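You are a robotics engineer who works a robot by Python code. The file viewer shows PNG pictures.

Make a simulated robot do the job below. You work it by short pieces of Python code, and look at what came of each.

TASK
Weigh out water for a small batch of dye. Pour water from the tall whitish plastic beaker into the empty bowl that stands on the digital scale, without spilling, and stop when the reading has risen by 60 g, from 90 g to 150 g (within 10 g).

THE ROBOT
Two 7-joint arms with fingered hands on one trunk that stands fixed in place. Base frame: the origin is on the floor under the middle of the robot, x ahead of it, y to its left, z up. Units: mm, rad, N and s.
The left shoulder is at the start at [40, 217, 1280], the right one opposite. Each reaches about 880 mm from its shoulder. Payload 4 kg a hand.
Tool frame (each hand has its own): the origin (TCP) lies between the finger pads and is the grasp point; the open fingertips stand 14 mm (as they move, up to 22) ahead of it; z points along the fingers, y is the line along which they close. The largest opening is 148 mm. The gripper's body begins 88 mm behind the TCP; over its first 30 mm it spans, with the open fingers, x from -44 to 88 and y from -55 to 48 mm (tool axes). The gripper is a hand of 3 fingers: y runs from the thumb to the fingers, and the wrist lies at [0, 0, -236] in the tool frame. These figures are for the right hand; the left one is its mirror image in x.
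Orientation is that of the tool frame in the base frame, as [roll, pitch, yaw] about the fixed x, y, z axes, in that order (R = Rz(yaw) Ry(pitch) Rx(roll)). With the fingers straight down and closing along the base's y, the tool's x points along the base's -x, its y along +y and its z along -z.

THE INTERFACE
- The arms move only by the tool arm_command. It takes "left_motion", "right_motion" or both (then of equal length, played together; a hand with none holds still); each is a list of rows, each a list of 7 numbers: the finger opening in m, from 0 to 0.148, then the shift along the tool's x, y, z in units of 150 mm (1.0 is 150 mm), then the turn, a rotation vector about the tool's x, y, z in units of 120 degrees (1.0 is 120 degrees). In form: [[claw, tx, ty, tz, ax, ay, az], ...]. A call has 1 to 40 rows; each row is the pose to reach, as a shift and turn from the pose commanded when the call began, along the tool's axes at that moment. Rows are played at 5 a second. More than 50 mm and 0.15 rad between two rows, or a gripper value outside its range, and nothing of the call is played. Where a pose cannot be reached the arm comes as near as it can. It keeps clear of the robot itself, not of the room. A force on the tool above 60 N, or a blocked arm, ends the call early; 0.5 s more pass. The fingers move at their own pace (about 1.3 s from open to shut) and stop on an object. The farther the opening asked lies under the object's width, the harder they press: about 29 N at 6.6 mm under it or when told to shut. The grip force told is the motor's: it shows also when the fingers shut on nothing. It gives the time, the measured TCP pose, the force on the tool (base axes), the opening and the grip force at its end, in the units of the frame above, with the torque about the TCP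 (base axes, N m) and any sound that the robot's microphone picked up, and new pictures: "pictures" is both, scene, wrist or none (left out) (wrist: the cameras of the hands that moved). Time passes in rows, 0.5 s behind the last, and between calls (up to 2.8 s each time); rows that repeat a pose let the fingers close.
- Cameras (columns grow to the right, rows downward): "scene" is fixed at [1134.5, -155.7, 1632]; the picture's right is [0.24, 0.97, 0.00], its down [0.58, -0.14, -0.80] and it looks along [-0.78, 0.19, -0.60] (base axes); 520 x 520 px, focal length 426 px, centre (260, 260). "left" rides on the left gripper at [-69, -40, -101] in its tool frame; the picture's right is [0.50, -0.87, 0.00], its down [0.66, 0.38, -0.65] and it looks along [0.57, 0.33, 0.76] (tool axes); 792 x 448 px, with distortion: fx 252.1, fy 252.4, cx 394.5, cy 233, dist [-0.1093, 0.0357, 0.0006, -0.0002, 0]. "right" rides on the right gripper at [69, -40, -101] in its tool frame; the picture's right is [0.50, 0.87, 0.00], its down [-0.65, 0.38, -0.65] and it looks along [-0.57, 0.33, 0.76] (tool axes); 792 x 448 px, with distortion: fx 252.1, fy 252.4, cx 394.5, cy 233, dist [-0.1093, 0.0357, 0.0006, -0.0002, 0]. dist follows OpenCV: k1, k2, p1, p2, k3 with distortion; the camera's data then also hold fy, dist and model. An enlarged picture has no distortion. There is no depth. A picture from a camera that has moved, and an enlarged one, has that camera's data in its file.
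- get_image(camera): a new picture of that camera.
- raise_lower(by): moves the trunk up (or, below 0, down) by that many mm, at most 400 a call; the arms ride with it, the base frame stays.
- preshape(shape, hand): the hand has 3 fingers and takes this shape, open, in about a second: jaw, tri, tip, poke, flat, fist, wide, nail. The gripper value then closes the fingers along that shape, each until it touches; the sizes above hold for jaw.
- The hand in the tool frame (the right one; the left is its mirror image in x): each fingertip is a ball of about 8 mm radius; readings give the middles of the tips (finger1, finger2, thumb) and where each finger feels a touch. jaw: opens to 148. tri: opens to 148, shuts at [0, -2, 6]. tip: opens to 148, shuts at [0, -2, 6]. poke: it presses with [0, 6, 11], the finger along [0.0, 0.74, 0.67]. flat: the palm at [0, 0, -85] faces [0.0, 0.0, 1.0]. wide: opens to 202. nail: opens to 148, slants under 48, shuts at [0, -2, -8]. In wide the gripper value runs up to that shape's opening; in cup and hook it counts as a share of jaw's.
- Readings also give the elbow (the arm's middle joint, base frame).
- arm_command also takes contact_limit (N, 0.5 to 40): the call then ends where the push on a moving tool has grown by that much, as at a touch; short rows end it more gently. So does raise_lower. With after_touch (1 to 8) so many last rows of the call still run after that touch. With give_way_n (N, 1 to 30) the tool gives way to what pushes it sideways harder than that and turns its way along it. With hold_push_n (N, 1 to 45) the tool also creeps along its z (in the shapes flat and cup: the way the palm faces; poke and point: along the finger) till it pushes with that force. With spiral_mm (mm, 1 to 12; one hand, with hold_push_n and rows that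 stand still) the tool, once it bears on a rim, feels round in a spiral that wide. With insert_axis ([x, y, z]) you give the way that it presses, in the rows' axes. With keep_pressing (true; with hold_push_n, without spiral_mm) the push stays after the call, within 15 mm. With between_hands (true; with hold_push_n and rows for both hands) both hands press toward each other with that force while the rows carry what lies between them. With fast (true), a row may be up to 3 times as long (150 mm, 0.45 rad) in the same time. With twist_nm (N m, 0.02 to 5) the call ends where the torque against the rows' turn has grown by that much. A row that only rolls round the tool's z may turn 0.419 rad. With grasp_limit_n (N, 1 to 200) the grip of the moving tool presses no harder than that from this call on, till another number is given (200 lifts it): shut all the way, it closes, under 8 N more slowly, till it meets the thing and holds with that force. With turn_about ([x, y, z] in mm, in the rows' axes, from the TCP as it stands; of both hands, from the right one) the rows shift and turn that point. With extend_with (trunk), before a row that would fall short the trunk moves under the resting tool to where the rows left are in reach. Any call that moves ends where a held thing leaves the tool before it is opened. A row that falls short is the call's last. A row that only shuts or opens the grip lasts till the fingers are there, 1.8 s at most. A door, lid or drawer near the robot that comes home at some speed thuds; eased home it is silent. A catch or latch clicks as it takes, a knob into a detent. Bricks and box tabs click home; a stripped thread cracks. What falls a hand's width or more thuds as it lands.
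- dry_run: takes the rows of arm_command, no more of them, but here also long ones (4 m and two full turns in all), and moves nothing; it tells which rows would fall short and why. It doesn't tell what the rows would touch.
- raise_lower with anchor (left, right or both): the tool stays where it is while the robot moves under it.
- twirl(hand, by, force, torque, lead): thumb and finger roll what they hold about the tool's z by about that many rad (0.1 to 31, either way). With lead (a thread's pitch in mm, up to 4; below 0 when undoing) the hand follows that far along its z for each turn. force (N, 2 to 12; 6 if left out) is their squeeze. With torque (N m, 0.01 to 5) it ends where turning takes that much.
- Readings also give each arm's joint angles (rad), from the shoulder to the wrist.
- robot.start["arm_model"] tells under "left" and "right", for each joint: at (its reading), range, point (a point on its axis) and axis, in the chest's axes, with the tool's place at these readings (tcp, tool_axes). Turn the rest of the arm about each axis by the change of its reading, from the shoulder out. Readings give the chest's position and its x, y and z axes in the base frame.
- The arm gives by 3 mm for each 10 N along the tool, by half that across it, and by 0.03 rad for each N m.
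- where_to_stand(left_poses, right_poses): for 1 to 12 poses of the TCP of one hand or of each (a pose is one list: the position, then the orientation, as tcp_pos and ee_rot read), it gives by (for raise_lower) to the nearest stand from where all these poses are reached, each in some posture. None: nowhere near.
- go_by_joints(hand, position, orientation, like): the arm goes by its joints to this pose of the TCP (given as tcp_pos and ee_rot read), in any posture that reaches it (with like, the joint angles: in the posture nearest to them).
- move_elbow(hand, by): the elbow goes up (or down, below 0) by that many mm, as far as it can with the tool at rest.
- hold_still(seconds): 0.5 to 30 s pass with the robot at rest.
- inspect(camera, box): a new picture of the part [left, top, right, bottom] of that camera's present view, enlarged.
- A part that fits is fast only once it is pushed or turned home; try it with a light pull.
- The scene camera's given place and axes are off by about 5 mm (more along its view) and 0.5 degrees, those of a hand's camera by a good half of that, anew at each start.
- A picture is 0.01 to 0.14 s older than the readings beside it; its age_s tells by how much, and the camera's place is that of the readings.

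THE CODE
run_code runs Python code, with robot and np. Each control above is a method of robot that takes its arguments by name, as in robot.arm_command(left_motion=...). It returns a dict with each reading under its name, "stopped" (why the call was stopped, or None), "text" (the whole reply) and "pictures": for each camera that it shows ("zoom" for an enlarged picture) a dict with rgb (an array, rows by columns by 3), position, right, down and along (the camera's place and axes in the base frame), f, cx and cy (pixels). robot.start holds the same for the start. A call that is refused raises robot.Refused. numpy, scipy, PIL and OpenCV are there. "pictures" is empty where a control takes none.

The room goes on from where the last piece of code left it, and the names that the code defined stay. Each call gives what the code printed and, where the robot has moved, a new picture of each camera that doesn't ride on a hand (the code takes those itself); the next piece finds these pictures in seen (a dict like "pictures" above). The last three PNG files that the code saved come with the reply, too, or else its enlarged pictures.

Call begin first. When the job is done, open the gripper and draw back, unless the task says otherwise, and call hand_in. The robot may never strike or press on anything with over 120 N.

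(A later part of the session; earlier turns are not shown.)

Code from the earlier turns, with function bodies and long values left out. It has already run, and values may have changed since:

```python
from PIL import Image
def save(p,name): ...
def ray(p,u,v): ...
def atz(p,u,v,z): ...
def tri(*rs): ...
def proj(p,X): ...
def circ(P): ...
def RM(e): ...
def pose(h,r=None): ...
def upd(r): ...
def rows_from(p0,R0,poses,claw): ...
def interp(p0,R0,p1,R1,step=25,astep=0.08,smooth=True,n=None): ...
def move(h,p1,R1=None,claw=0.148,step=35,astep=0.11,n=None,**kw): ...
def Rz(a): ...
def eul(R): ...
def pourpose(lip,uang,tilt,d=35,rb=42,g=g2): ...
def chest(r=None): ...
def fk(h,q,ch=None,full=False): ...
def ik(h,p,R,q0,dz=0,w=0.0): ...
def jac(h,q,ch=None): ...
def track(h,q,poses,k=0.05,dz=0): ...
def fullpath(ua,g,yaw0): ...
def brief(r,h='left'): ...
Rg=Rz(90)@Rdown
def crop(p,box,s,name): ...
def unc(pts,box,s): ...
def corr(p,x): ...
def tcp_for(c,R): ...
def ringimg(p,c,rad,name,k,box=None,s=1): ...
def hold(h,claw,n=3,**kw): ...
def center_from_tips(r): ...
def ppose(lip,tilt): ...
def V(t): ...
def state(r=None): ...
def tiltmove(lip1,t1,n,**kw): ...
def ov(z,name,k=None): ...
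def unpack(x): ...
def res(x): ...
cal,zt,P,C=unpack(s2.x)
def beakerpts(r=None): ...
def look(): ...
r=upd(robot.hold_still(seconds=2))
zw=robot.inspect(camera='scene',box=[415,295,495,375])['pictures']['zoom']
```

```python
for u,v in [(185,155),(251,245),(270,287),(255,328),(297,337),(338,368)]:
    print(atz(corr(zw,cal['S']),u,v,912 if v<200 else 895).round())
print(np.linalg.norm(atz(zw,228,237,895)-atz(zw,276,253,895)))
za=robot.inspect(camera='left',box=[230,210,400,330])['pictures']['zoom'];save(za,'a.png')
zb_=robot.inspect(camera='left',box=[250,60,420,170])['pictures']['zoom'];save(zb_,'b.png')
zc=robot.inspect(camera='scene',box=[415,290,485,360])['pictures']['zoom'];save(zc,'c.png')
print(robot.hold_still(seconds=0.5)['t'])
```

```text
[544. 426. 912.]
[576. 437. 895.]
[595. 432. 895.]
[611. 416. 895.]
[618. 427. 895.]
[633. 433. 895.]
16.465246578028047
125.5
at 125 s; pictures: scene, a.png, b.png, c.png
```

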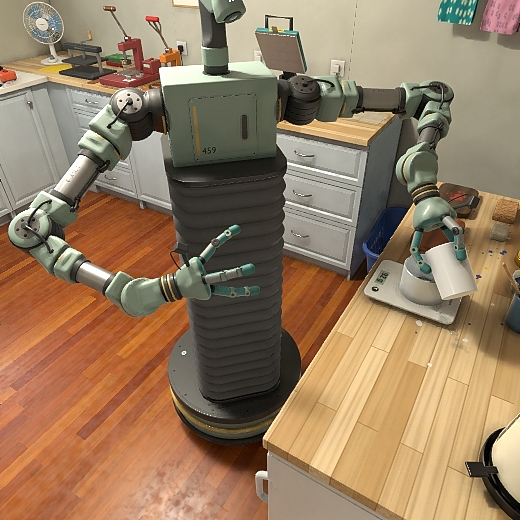

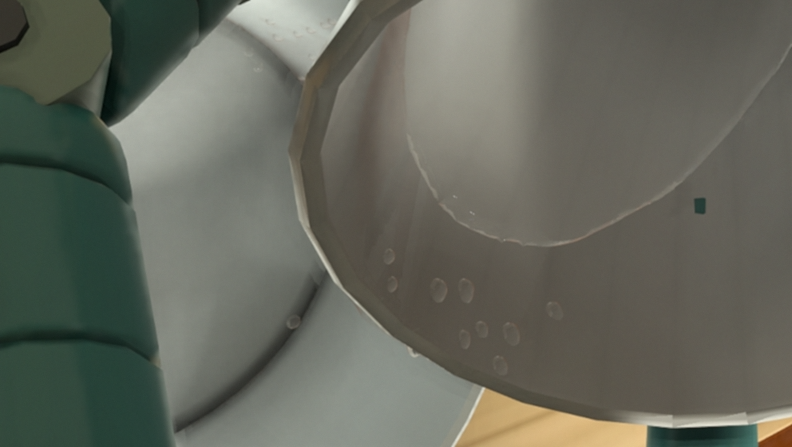

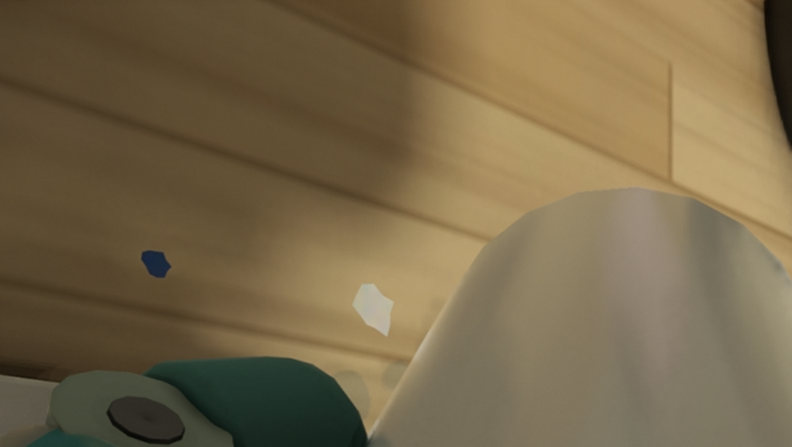

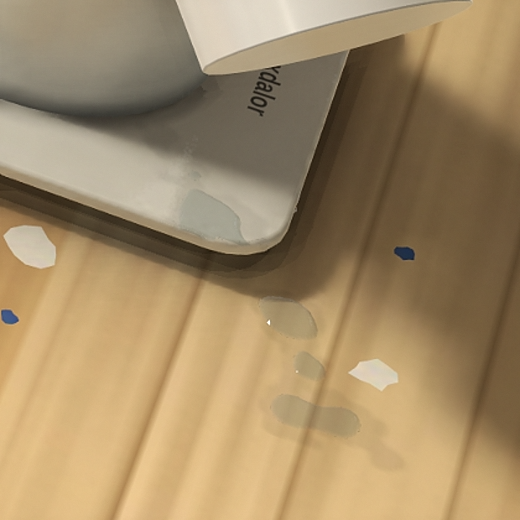

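```python
H=106.
zz=np.linspace(0,H,425)[:,None];rr=34.8+(39-34.8)*zz/H
def Vh(t,h=0):
    tr=np.radians(t)
    x=np.clip((39-(H-zz)/np.tan(tr)-h/np.sin(tr))/rr,-1,1)
    return float((rr**2*(np.arccos(x)-x*np.sqrt(1-x*x))).sum()*H/424/1000)
TT=np.arange(50,86,0.5);HH=np.linspace(0,25,51)
TAB=np.array([[Vh(t,h) for h in HH] for t in TT])
def head(t,v):
    i=min(max((t-50)/0.5,0),len(TT)-1.001);j=int(i);row=TAB[j]*(1-(i-j))+TAB[j+1]*(i-j)
    return np.interp(v,row,HH)
def shot(v,t0,angs,k=0.56,ex=2,verbose=False):
    ts=np.r_[0,0.2*np.arange(1,len(angs)+1)];A=np.r_[t0,angs];th=t0;v0=v;low=0;dt=0.005;qs=[]
    for t in np.arange(0,ts[-1]+1,dt):
        th+=(np.interp(t-0.15,ts,A)-th)*dt/0.15
        h=head(th,v);q=k*25*(h/5)**ex;v-=q*dt;qs.append(q)
        if q<5: low+=q*dt
    if verbose: print(np.round(qs[::40],1))
    return round(v0-v,1),round(low,2)
Vnow=Vh(62.83)+2;print(Vnow,[(t,round(Vnow-Vh(t))) for t in range(63,78)])
prof1=[60,64,68,70,70,70,70,70,70,66,60,56,55]
for k in (0.2,0.35,0.56,1,2,5): print(k,shot(Vnow,58,prof1,k,verbose=k==0.56))
```

```text
144.02941926993336 [(63, 3), (64, 12), (65, 20), (66, 28), (67, 36), (68, 43), (69, 51), (70, 58), (71, 65), (72, 72), (73, 78), (74, 85), (75, 91), (76, 97), (77, 103)]
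0.2 (np.float64(12.8), np.float64(0.89))
0.35 (np.float64(19.2), np.float64(0.62))
[ 0.   0.   0.   0.   8.5 22.5 25.2 22.4 19.  16.1 12.8  1.7  0.   0.
  0.   0.   0.   0. ]
0.56 (np.float64(25.6), np.float64(0.49))
1 (np.float64(33.8), np.float64(0.41))
2 (np.float64(42.5), np.float64(0.32))
5 (np.float64(50.3), np.float64(0.27))
at 125 s; pictures: none, as the robot has not moved
```

```python
base_spots=zc
def lipat(t): return np.array([451,429,np.interp(t,[54,58,64,90],[1035,1029,1022,1022])])
def doshot(angs):
    p0,R0=pose('left');ps=[ppose(lipat(t),t) for t in angs]
    r=upd(robot.arm_command(left_motion=rows_from(p0,R0,ps,0.0)));brief(r);print(state());return r
r=tiltmove(lipat(58),58,8)
r=upd(robot.hold_still(seconds=2));print(state())
r=doshot(prof1)
r=upd(robot.hold_still(seconds=3));print(state(),r['left_mean force'],r['left_fingertips'])
o=look()
zw=robot.inspect(camera='scene',box=[415,290,485,360])['pictures']['zoom'];save(zw,'c.png')
```

```text
t | 127.3 | stopped | None | tcp_pos=[502.6, 429.5, 1048.1] | ee_rot=[-2.134, -0.002, -1.576] | force=[-0.5, -0.5, -2.0] | wrist_torque=[0.04, 0.09, -0.04] | gripper_width=73.8 | finger_force=11.7 | joint angles=[1.052, 1.527, -1.443, 2.206, 0.475, -0.806, -1.573] | elbow=[80.7, 580.6, 1263.3]
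(array([ 450.7,  429.7, 1030.6]), 57.73)
(array([ 450.7,  430.1, 1030.4]), 57.73)
t | 132.7 | stopped | None | tcp_pos=[502.8, 426.3, 1047.3] | ee_rot=[-2.182, -0.003, -1.574] | force=[-0.4, -0.8, -1.8] | wrist_torque=[-0.02, 0.01, 0.0] | gripper_width=73.7 | finger_force=12.2 | joint angles=[1.063, 1.517, -1.414, 2.204, 0.613, -0.845, -1.658] | elbow=[86.4, 580.9, 1263.0]
(array([ 450.2,  426.4, 1032.3]), 54.98)
(array([ 450.3,  426.3, 1031.7]), 55.21) [0.05, -0.07, -1.54] [[-41.0, 23.0, 6.3], [39.8, 21.9, 5.7], [0.5, -43.7, 6.4]]
at 136 s; pictures: scene, a.png, b.png, c.png
```

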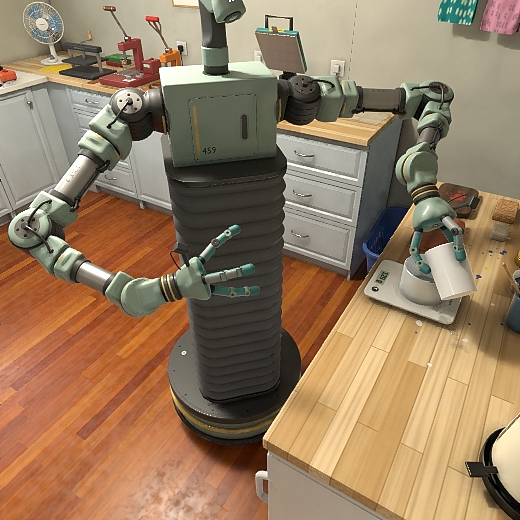

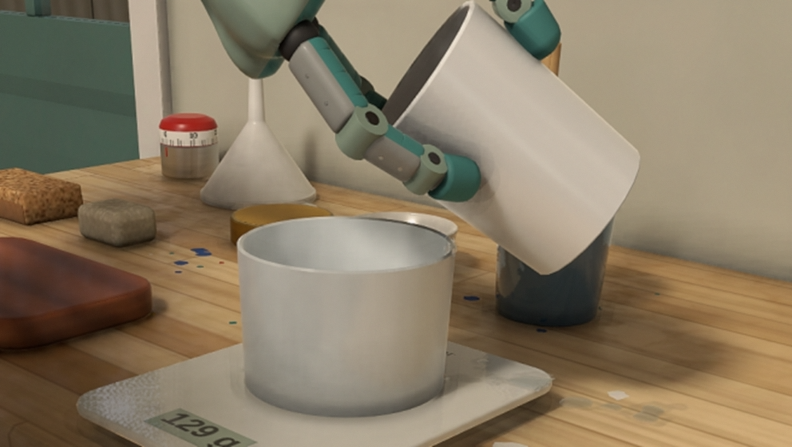

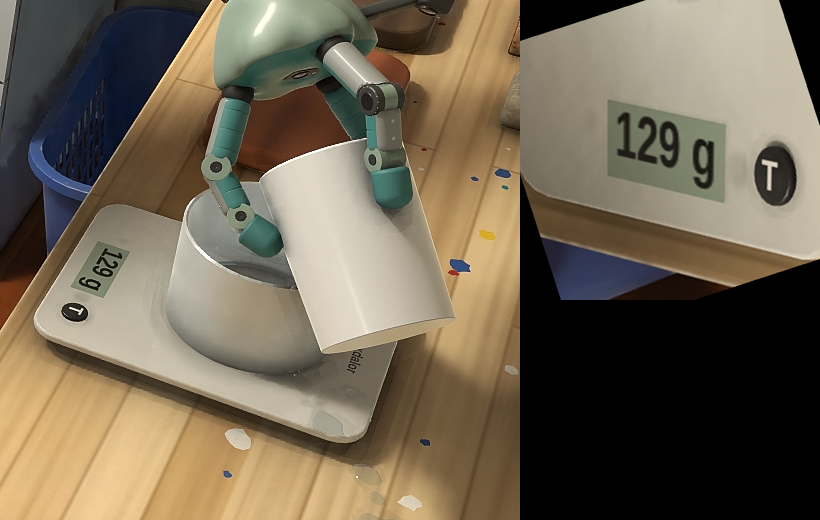

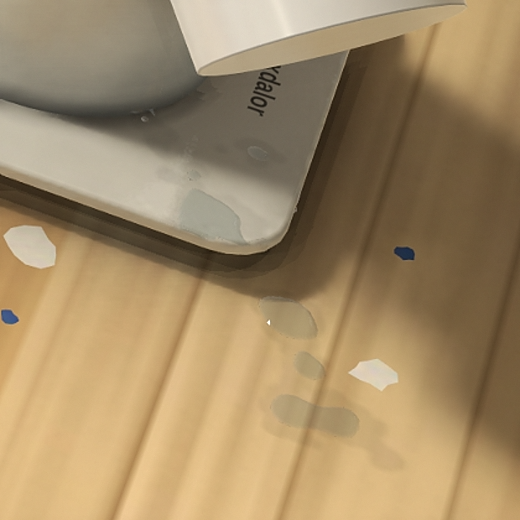

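```python
from scipy.optimize import brentq
models=[]
for ex in (1.5,2):
  for dv in (-6,0,6,15):
    k=brentq(lambda k:shot(Vnow+dv,58,prof1,k,ex)[0]-37.2,0.1,20,xtol=1e-2);models.append((ex,dv,k))
print([(a,b,round(c,2)) for a,b,c in models])
cands={}
for pk in (72,72.5,73,73.5,74):
  for nh in (3,4,5):
    pr=[64.5,68.5,pk-1.5]+[pk]*nh+[pk-4,pk-10,pk-15,58]
    out=[shot(Vnow+dv-37.2,62,pr,k,ex) for ex,dv,k in models]
    cands[(pk,nh)]=pr;print(pk,nh,[float(o_[0]) for o_ in out],out[5][1])
```

```text
[(1.5, -6, 1.7), (1.5, 0, 1.2), (1.5, 6, 0.91), (1.5, 15, 0.65), (2, -6, 2.07), (2, 0, 1.29), (2, 6, 0.89), (2, 15, 0.57)]
72 3 [12.2, 13.3, 14.3, 15.6, 11.5, 12.3, 13.1, 14.4] 0.43
72 4 [14.8, 16.0, 17.2, 18.6, 13.9, 14.9, 15.9, 17.3] 0.44
72 5 [16.9, 18.3, 19.7, 21.3, 15.8, 17.0, 18.2, 19.8] 0.47
72.5 3 [14.5, 15.4, 16.2, 17.3, 14.0, 14.6, 15.3, 16.3] 0.38
72.5 4 [17.4, 18.4, 19.3, 20.6, 16.7, 17.5, 18.3, 19.4] 0.41
72.5 5 [19.7, 20.9, 22.0, 23.5, 18.8, 19.8, 20.8, 22.2] 0.42
73 3 [16.9, 17.5, 18.1, 19.0, 16.7, 17.1, 17.5, 18.3] 0.35
73 4 [20.0, 20.8, 21.6, 22.5, 19.6, 20.2, 20.8, 21.7] 0.37
73 5 [22.5, 23.5, 24.5, 25.6, 21.8, 22.7, 23.5, 24.6] 0.38
73.5 3 [19.3, 19.7, 20.1, 20.8, 19.4, 19.6, 19.8, 20.4] 0.34
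73.5 4 [22.7, 23.2, 23.8, 24.6, 22.5, 22.9, 23.3, 24.0] 0.35
73.5 5 [25.3, 26.1, 26.9, 27.9, 24.8, 25.6, 26.2, 27.2] 0.38
74 3 [21.8, 21.9, 22.2, 22.6, 22.2, 22.1, 22.2, 22.5] 0.31
74 4 [25.4, 25.7, 26.1, 26.6, 25.5, 25.7, 25.9, 26.4] 0.34
74 5 [28.1, 28.8, 29.4, 30.1, 27.9, 28.5, 29.0, 29.7] 0.36
at 136 s; pictures: none, as the robot has not moved
```

```python
pk=73.2
prof2=[64.5,68.5,pk-1.5]+[pk]*4+[pk-4,pk-10,pk-14,59]
r=tiltmove(lipat(62),62,10)
r=upd(robot.hold_still(seconds=2));print(state())
r=doshot(prof2)
r=upd(robot.hold_still(seconds=4));print(state(),r['left_mean force'],r['left_fingertips'])
o=look()
zw=robot.inspect(camera='scene',box=[415,290,485,360])['pictures']['zoom'];save(zw,'c.png')
```

```text
t | 138.2 | stopped | None | tcp_pos=[501.9, 431.7, 1046.0] | ee_rot=[-2.064, -0.002, -1.565] | force=[-0.6, -0.6, -2.3] | wrist_torque=[0.03, 0.04, 0.02] | gripper_width=73.7 | finger_force=12.0 | joint angles=[0.981, 1.529, -1.436, 2.21, 0.262, -0.798, -1.405] | elbow=[78.6, 580.7, 1260.1]
(array([ 451.4,  431.4, 1024.9]), 61.74)
(array([ 451.4,  431.5, 1024.7]), 61.74)
t | 143.2 | stopped | None | tcp_pos=[501.6, 428.9, 1046.6] | ee_rot=[-2.111, 0.003, -1.574] | force=[-0.6, 0.0, -1.4] | wrist_torque=[-0.04, 0.03, 0.04] | gripper_width=73.3 | finger_force=11.7 | joint angles=[0.995, 1.527, -1.405, 2.215, 0.408, -0.81, -1.524] | elbow=[81.7, 580.6, 1263.0]
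(array([ 450.2,  429.1, 1027.9]), 59.05)
(array([ 450.5,  429.4, 1027.8]), 59.05) [0.0, -0.01, -1.37] [[-41.3, 22.7, 5.5], [39.8, 22.2, 5.9], [0.5, -43.7, 6.4]]
at 147 s; pictures: scene, a.png, b.png, c.png
```

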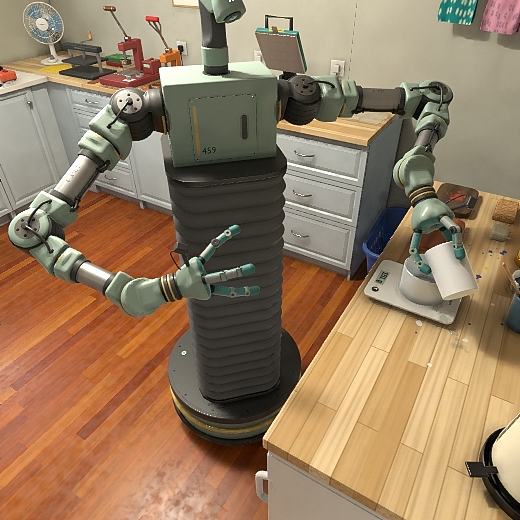

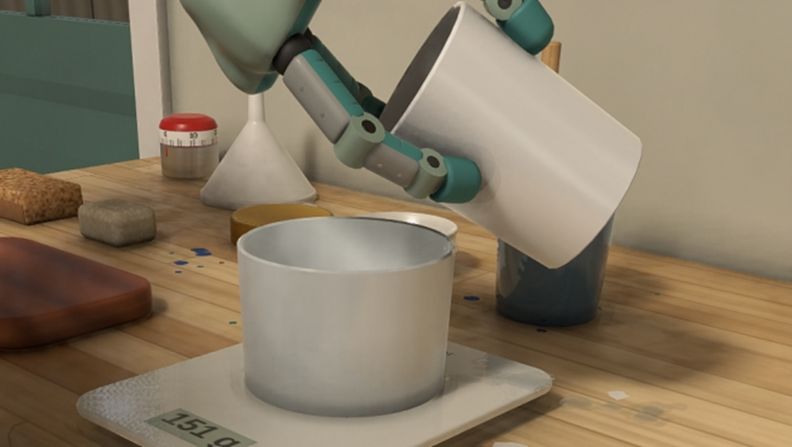

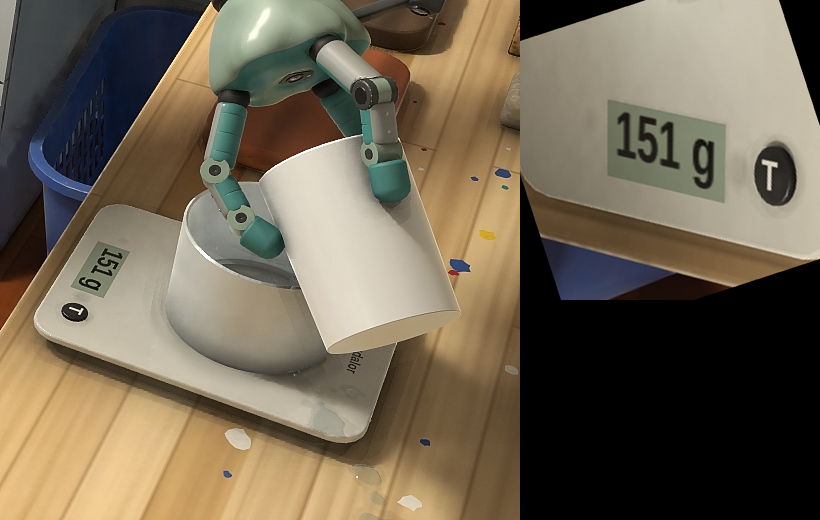

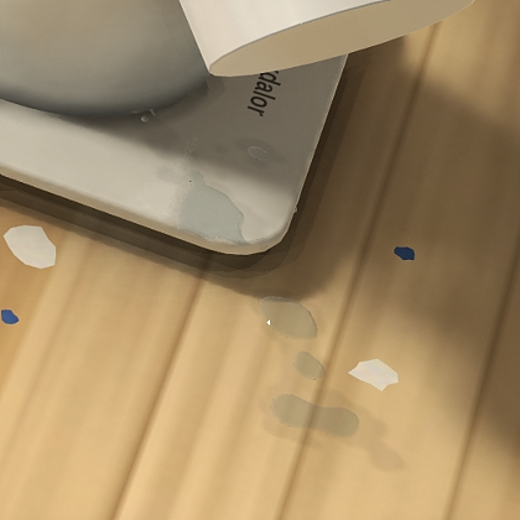

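```python
r=tiltmove([454,428,1085],46,14)
r=tiltmove([458,424,1160],0,32)
r=upd(robot.hold_still(seconds=1));print(state(),r['left_mean force'],r['left_fingertips'])
o=look()
p0,R0=pose('left')
ps=[(np.array([580,250,1120.]),Rg),(np.array([655,76,1090.]),Rg),(np.array([666,68,1000.]),Rg),(np.array([666,68,966.]),Rg),(np.array([666,68,1040.]),Rg)]
print(robot.dry_run(left_motion=rows_from(p0,R0,ps,0.0))['text'])
```

```text
t | 150.4 | stopped | None | tcp_pos=[508.9, 426.2, 1089.9] | ee_rot=[-2.336, -0.003, -1.573] | force=[-0.4, 0.1, -2.1] | wrist_torque=[0.03, 0.05, 0.01] | gripper_width=73.3 | finger_force=11.9 | joint angles=[1.253, 1.484, -1.34, 2.168, 1.185, -1.082, -1.944] | elbow=[99.6, 579.7, 1274.5]
(array([ 454.6,  426.3, 1083.1]), 46.16)
t | 157.0 | stopped | None | tcp_pos=[499.8, 424.3, 1129.4] | ee_rot=[-3.141, 0.002, -1.566] | force=[-0.1, 0.9, -0.4] | wrist_torque=[-0.01, -0.01, -0.02] | gripper_width=73.4 | finger_force=11.8 | joint angles=[1.686, 1.075, -1.492, 1.55, 2.377, -2.175, -1.895] | elbow=[237.8, 521.4, 1315.1]
(array([ 457.3,  424. , 1163.9]), 0.12)
(array([ 457.5,  425.7, 1161.7]), 0.12) [0.21, 0.06, -1.14] [[-40.3, 22.2, 6.2], [38.9, 23.1, 6.1], [0.1, -43.0, 4.6]]
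every row is in reach
left fingertips at the last pose, as now bent (base frame): [[645.0, 108.0, 1035.0], [645.0, 28.0, 1035.0], [710.0, 67.0, 1036.0]]
at 158 s; pictures: scene, a.png, c.png, b.png
```

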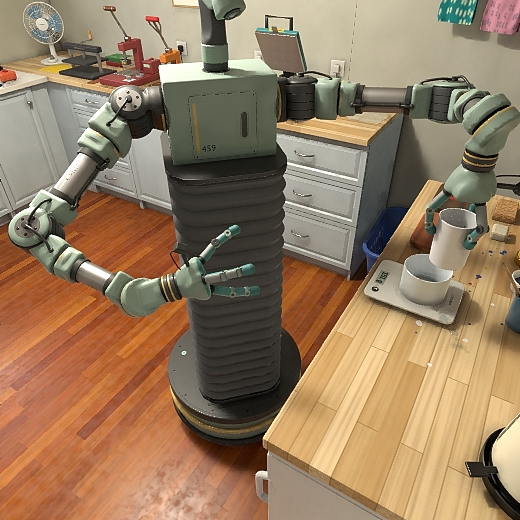

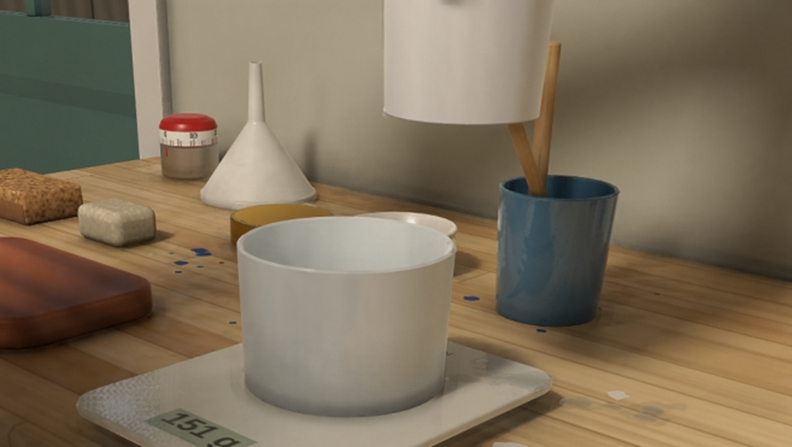

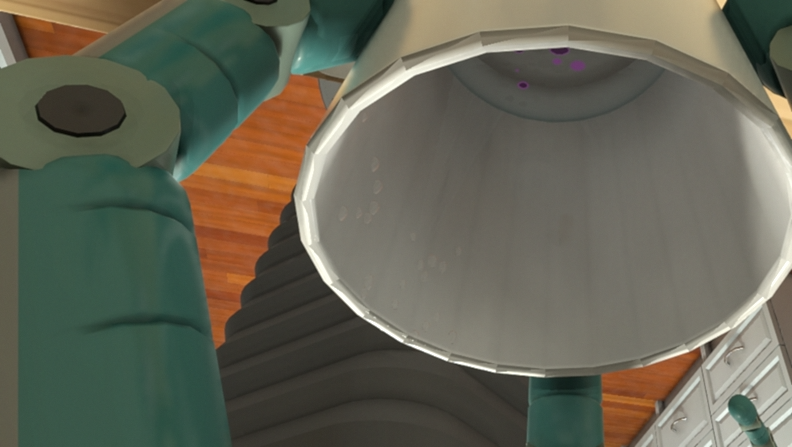

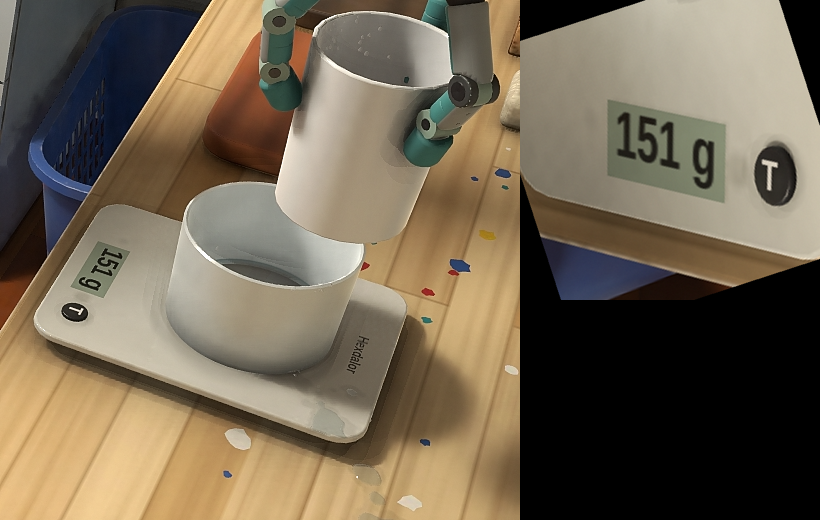

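```python
r=move('right',[400,-260,1150],None,claw=0.148)
r=move('left',[655,75,1100],Rg,claw=0.0,n=32)
r=move('left',[665,69,1000],Rg,claw=0.0,n=12)
r=upd(robot.hold_still(seconds=1));print(r['left_mean force'],r['left_tcp_pos'],r['left_ee_rot'])
z9=robot.inspect(camera='scene',box=[250,280,400,430])['pictures']['zoom'];save(z9,'b.png')
Lk=robot.get_image(camera='left')['pictures']['left'];save(Lk,'a.png')
```

```text
t | 161.5 | stopped | None | tcp_pos=[400.4, -259.2, 1147.6] | ee_rot=[-1.168, -1.013, -0.347] | force=[0.3, 0.3, 0.9] | wrist_torque=[-0.04, -0.01, 0.01] | gripper_width=147.7 | finger_force=0.2 | joint angles=[0.96, 1.279, -1.415, 1.637, -0.316, 1.566, 2.693] | elbow=[154.2, -559.6, 1216.5]
t | 169.3 | stopped | None | tcp_pos=[655.2, 76.2, 1098.9] | ee_rot=[-3.141, 0.004, -1.568] | force=[-0.2, -0.1, -1.1] | wrist_torque=[-0.05, -0.02, -0.02] | gripper_width=73.0 | finger_force=11.9 | joint angles=[1.618, 0.073, -1.466, 0.693, 2.204, -2.056, -1.826] | elbow=[407.6, 213.6, 1311.4]
t | 173.0 | stopped | None | tcp_pos=[664.2, 68.0, 1000.7] | ee_rot=[3.14, -0.005, -1.576] | force=[0.3, 0.4, -1.5] | wrist_torque=[-0.02, 0.0, 0.02] | gripper_width=73.6 | finger_force=11.7 | joint angles=[1.461, -0.019, -1.445, 0.492, 1.998, -1.854, -2.051] | elbow=[402.0, 178.3, 1251.7]
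[-0.07, -0.13, -1.05] [664.2, 68.1, 1000.6] [3.14, -0.005, -1.574]
at 174 s; pictures: scene, b.png, a.png
```

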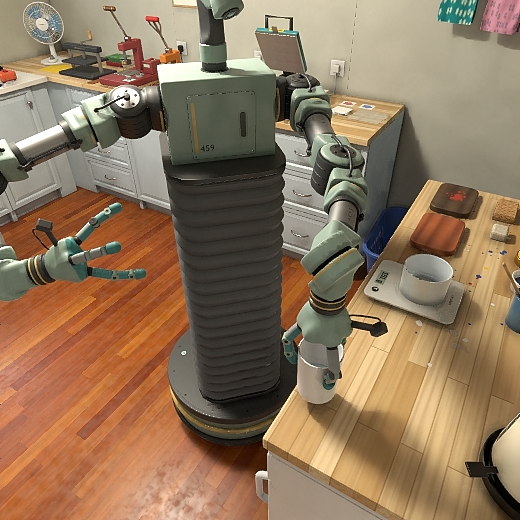

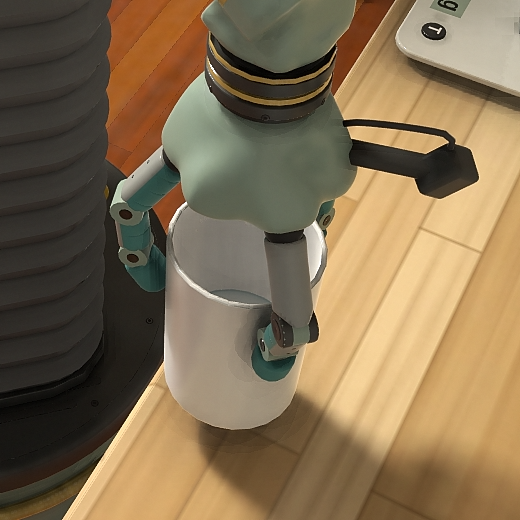

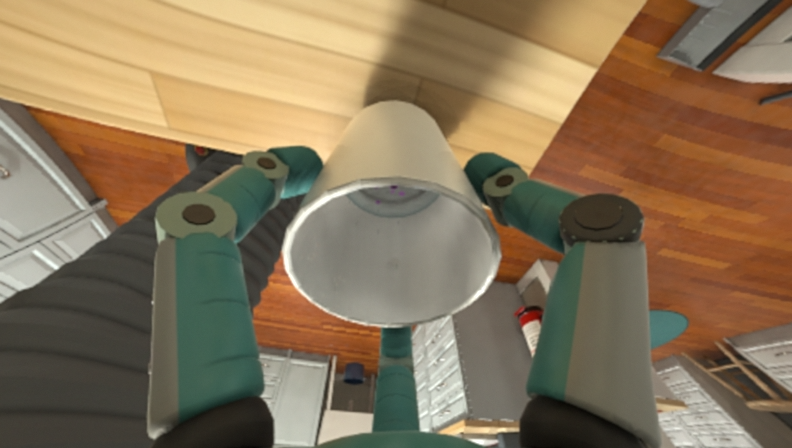

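```python
r=move('left',[665,70,975],Rg,claw=0.0,n=8,contact_limit=3)
r=move('left',[665,70,966],Rg,claw=0.0,n=8,contact_limit=2)
r=upd(robot.hold_still(seconds=1));print(r['left_mean force'],r['left_tcp_pos'],r['left_ee_rot'])
z9=robot.inspect(camera='scene',box=[250,280,400,430])['pictures']['zoom'];save(z9,'b.png')
```

```text
t | 176.1 | stopped | None | tcp_pos=[666.8, 69.7, 975.3] | ee_rot=[3.137, 0.005, -1.569] | force=[0.0, 0.5, -1.7] | wrist_torque=[0.03, 0.0, 0.02] | gripper_width=73.5 | finger_force=11.5 | joint angles=[1.426, -0.066, -1.443, 0.375, 1.95, -1.796, -2.136] | elbow=[397.6, 161.8, 1243.7]
t | 178.0 | stopped | stopped in row 7 (left hand): the force on the tool changed by as much as was asked; the commanded pose now lies on the row's line, as far along as the tool got | tcp_pos=[664.2, 70.3, 967.7] | ee_rot=[-3.139, 0.001, -1.566] | force=[-1.1, -0.7, 0.8] | wrist_torque=[-0.02, -0.06, 0.0] | gripper_width=73.3 | finger_force=11.8 | joint angles=[1.412, -0.033, -1.447, 0.457, 1.936, -1.782, -2.096] | elbow=[401.9, 173.3, 1237.2]
   >> stopped in row 7 (left hand): the force on the tool changed by as much as was asked; the commanded pose now lies on the row's line, as far along as the tool got
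[-0.3, -0.41, 0.29] [664.2, 70.4, 967.8] [-3.139, 0.001, -1.566]
at 179 s; pictures: scene, b.png
```

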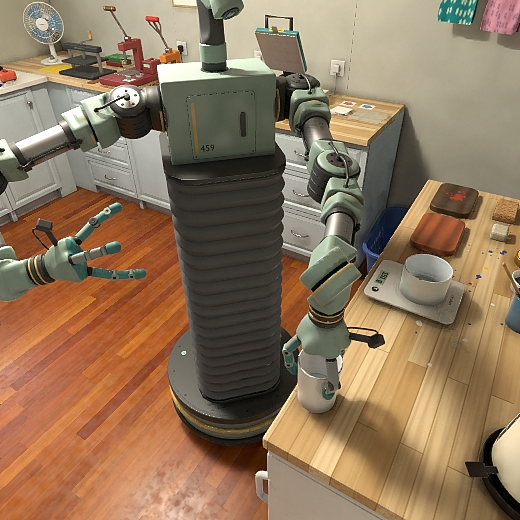

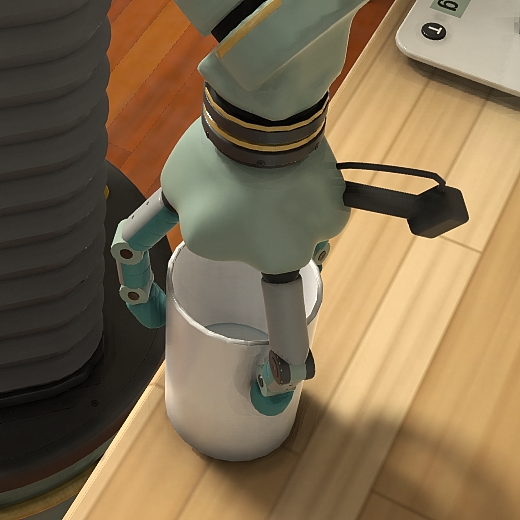

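```python
r=hold('left',0.148,4)
r=move('left',[661,71,1060],Rg,claw=0.148,n=12,contact_limit=4)
r=move('left',[560,200,1230],Rg,claw=0.148,n=14)
r=upd(robot.hold_still(seconds=3))
zf=robot.inspect(camera='scene',box=[260,220,520,480])['pictures']['zoom'];save(zf,'a.png')
zf2=robot.inspect(camera='scene',box=[360,240,480,360])['pictures']['zoom'];save(zf2,'b.png')
Lk=robot.get_image(camera='left')['pictures']['left'];save(Lk,'c.png')
```

```text
t | 181.4 | stopped | None | tcp_pos=[664.2, 70.5, 967.7] | ee_rot=[-3.141, 0.003, -1.566] | force=[0.4, 0.3, -0.9] | wrist_torque=[0.0, 0.0, 0.03] | gripper_width=148.0 | finger_force=0.0 | joint angles=[1.412, -0.033, -1.447, 0.456, 1.937, -1.784, -2.098] | elbow=[401.9, 173.3, 1237.2]
t | 186.8 | stopped | None | tcp_pos=[662.3, 72.9, 1062.1] | ee_rot=[3.14, -0.003, -1.578] | force=[-0.4, 0.5, -0.3] | wrist_torque=[-0.01, 0.02, 0.04] | gripper_width=148.0 | finger_force=0.1 | joint angles=[1.534, 0.038, -1.382, 0.623, 2.07, -2.016, -1.902] | elbow=[405.0, 201.1, 1283.7]
t | 190.9 | stopped | None | tcp_pos=[557.4, 197.8, 1228.8] | ee_rot=[-3.136, -0.005, -1.569] | force=[0.3, 0.4, 0.6] | wrist_torque=[0.03, -0.02, 0.01] | gripper_width=148.0 | finger_force=0.0 | joint angles=[1.859, 0.553, -1.508, 1.374, 2.602, -2.288, -1.452] | elbow=[353.1, 381.6, 1393.8]
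at 194 s; pictures: scene, a.png, b.png, c.png
```

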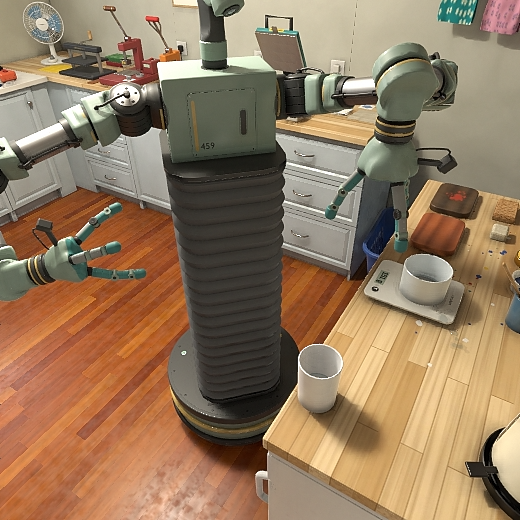

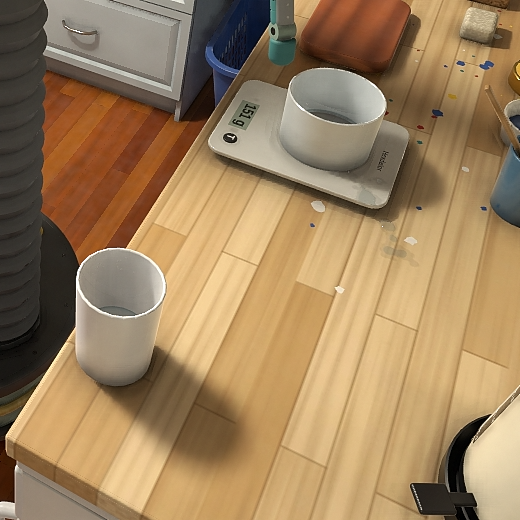

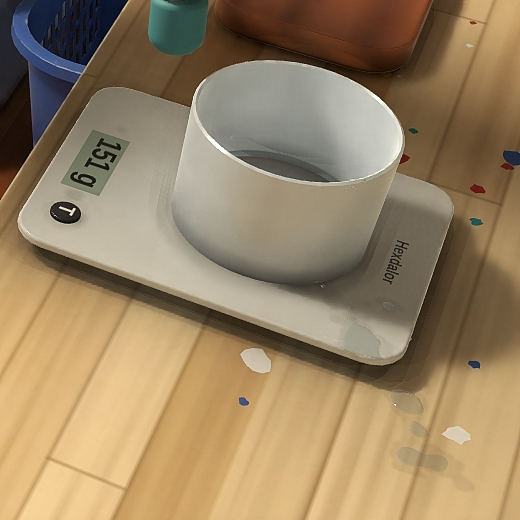

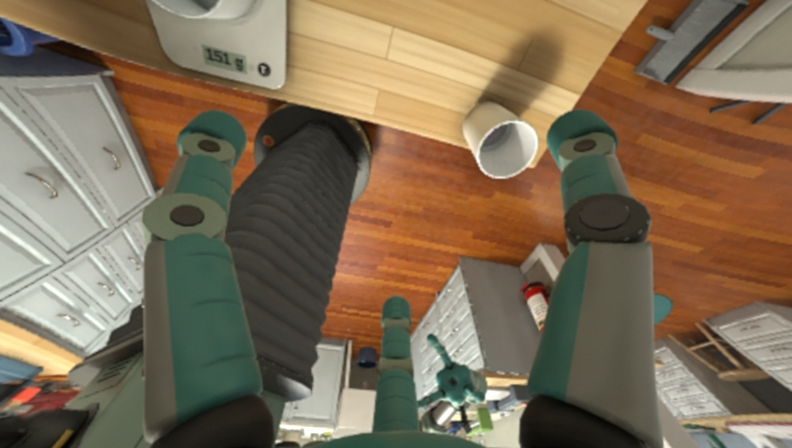

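Request:
hand_in()

```text
Handed in.
```

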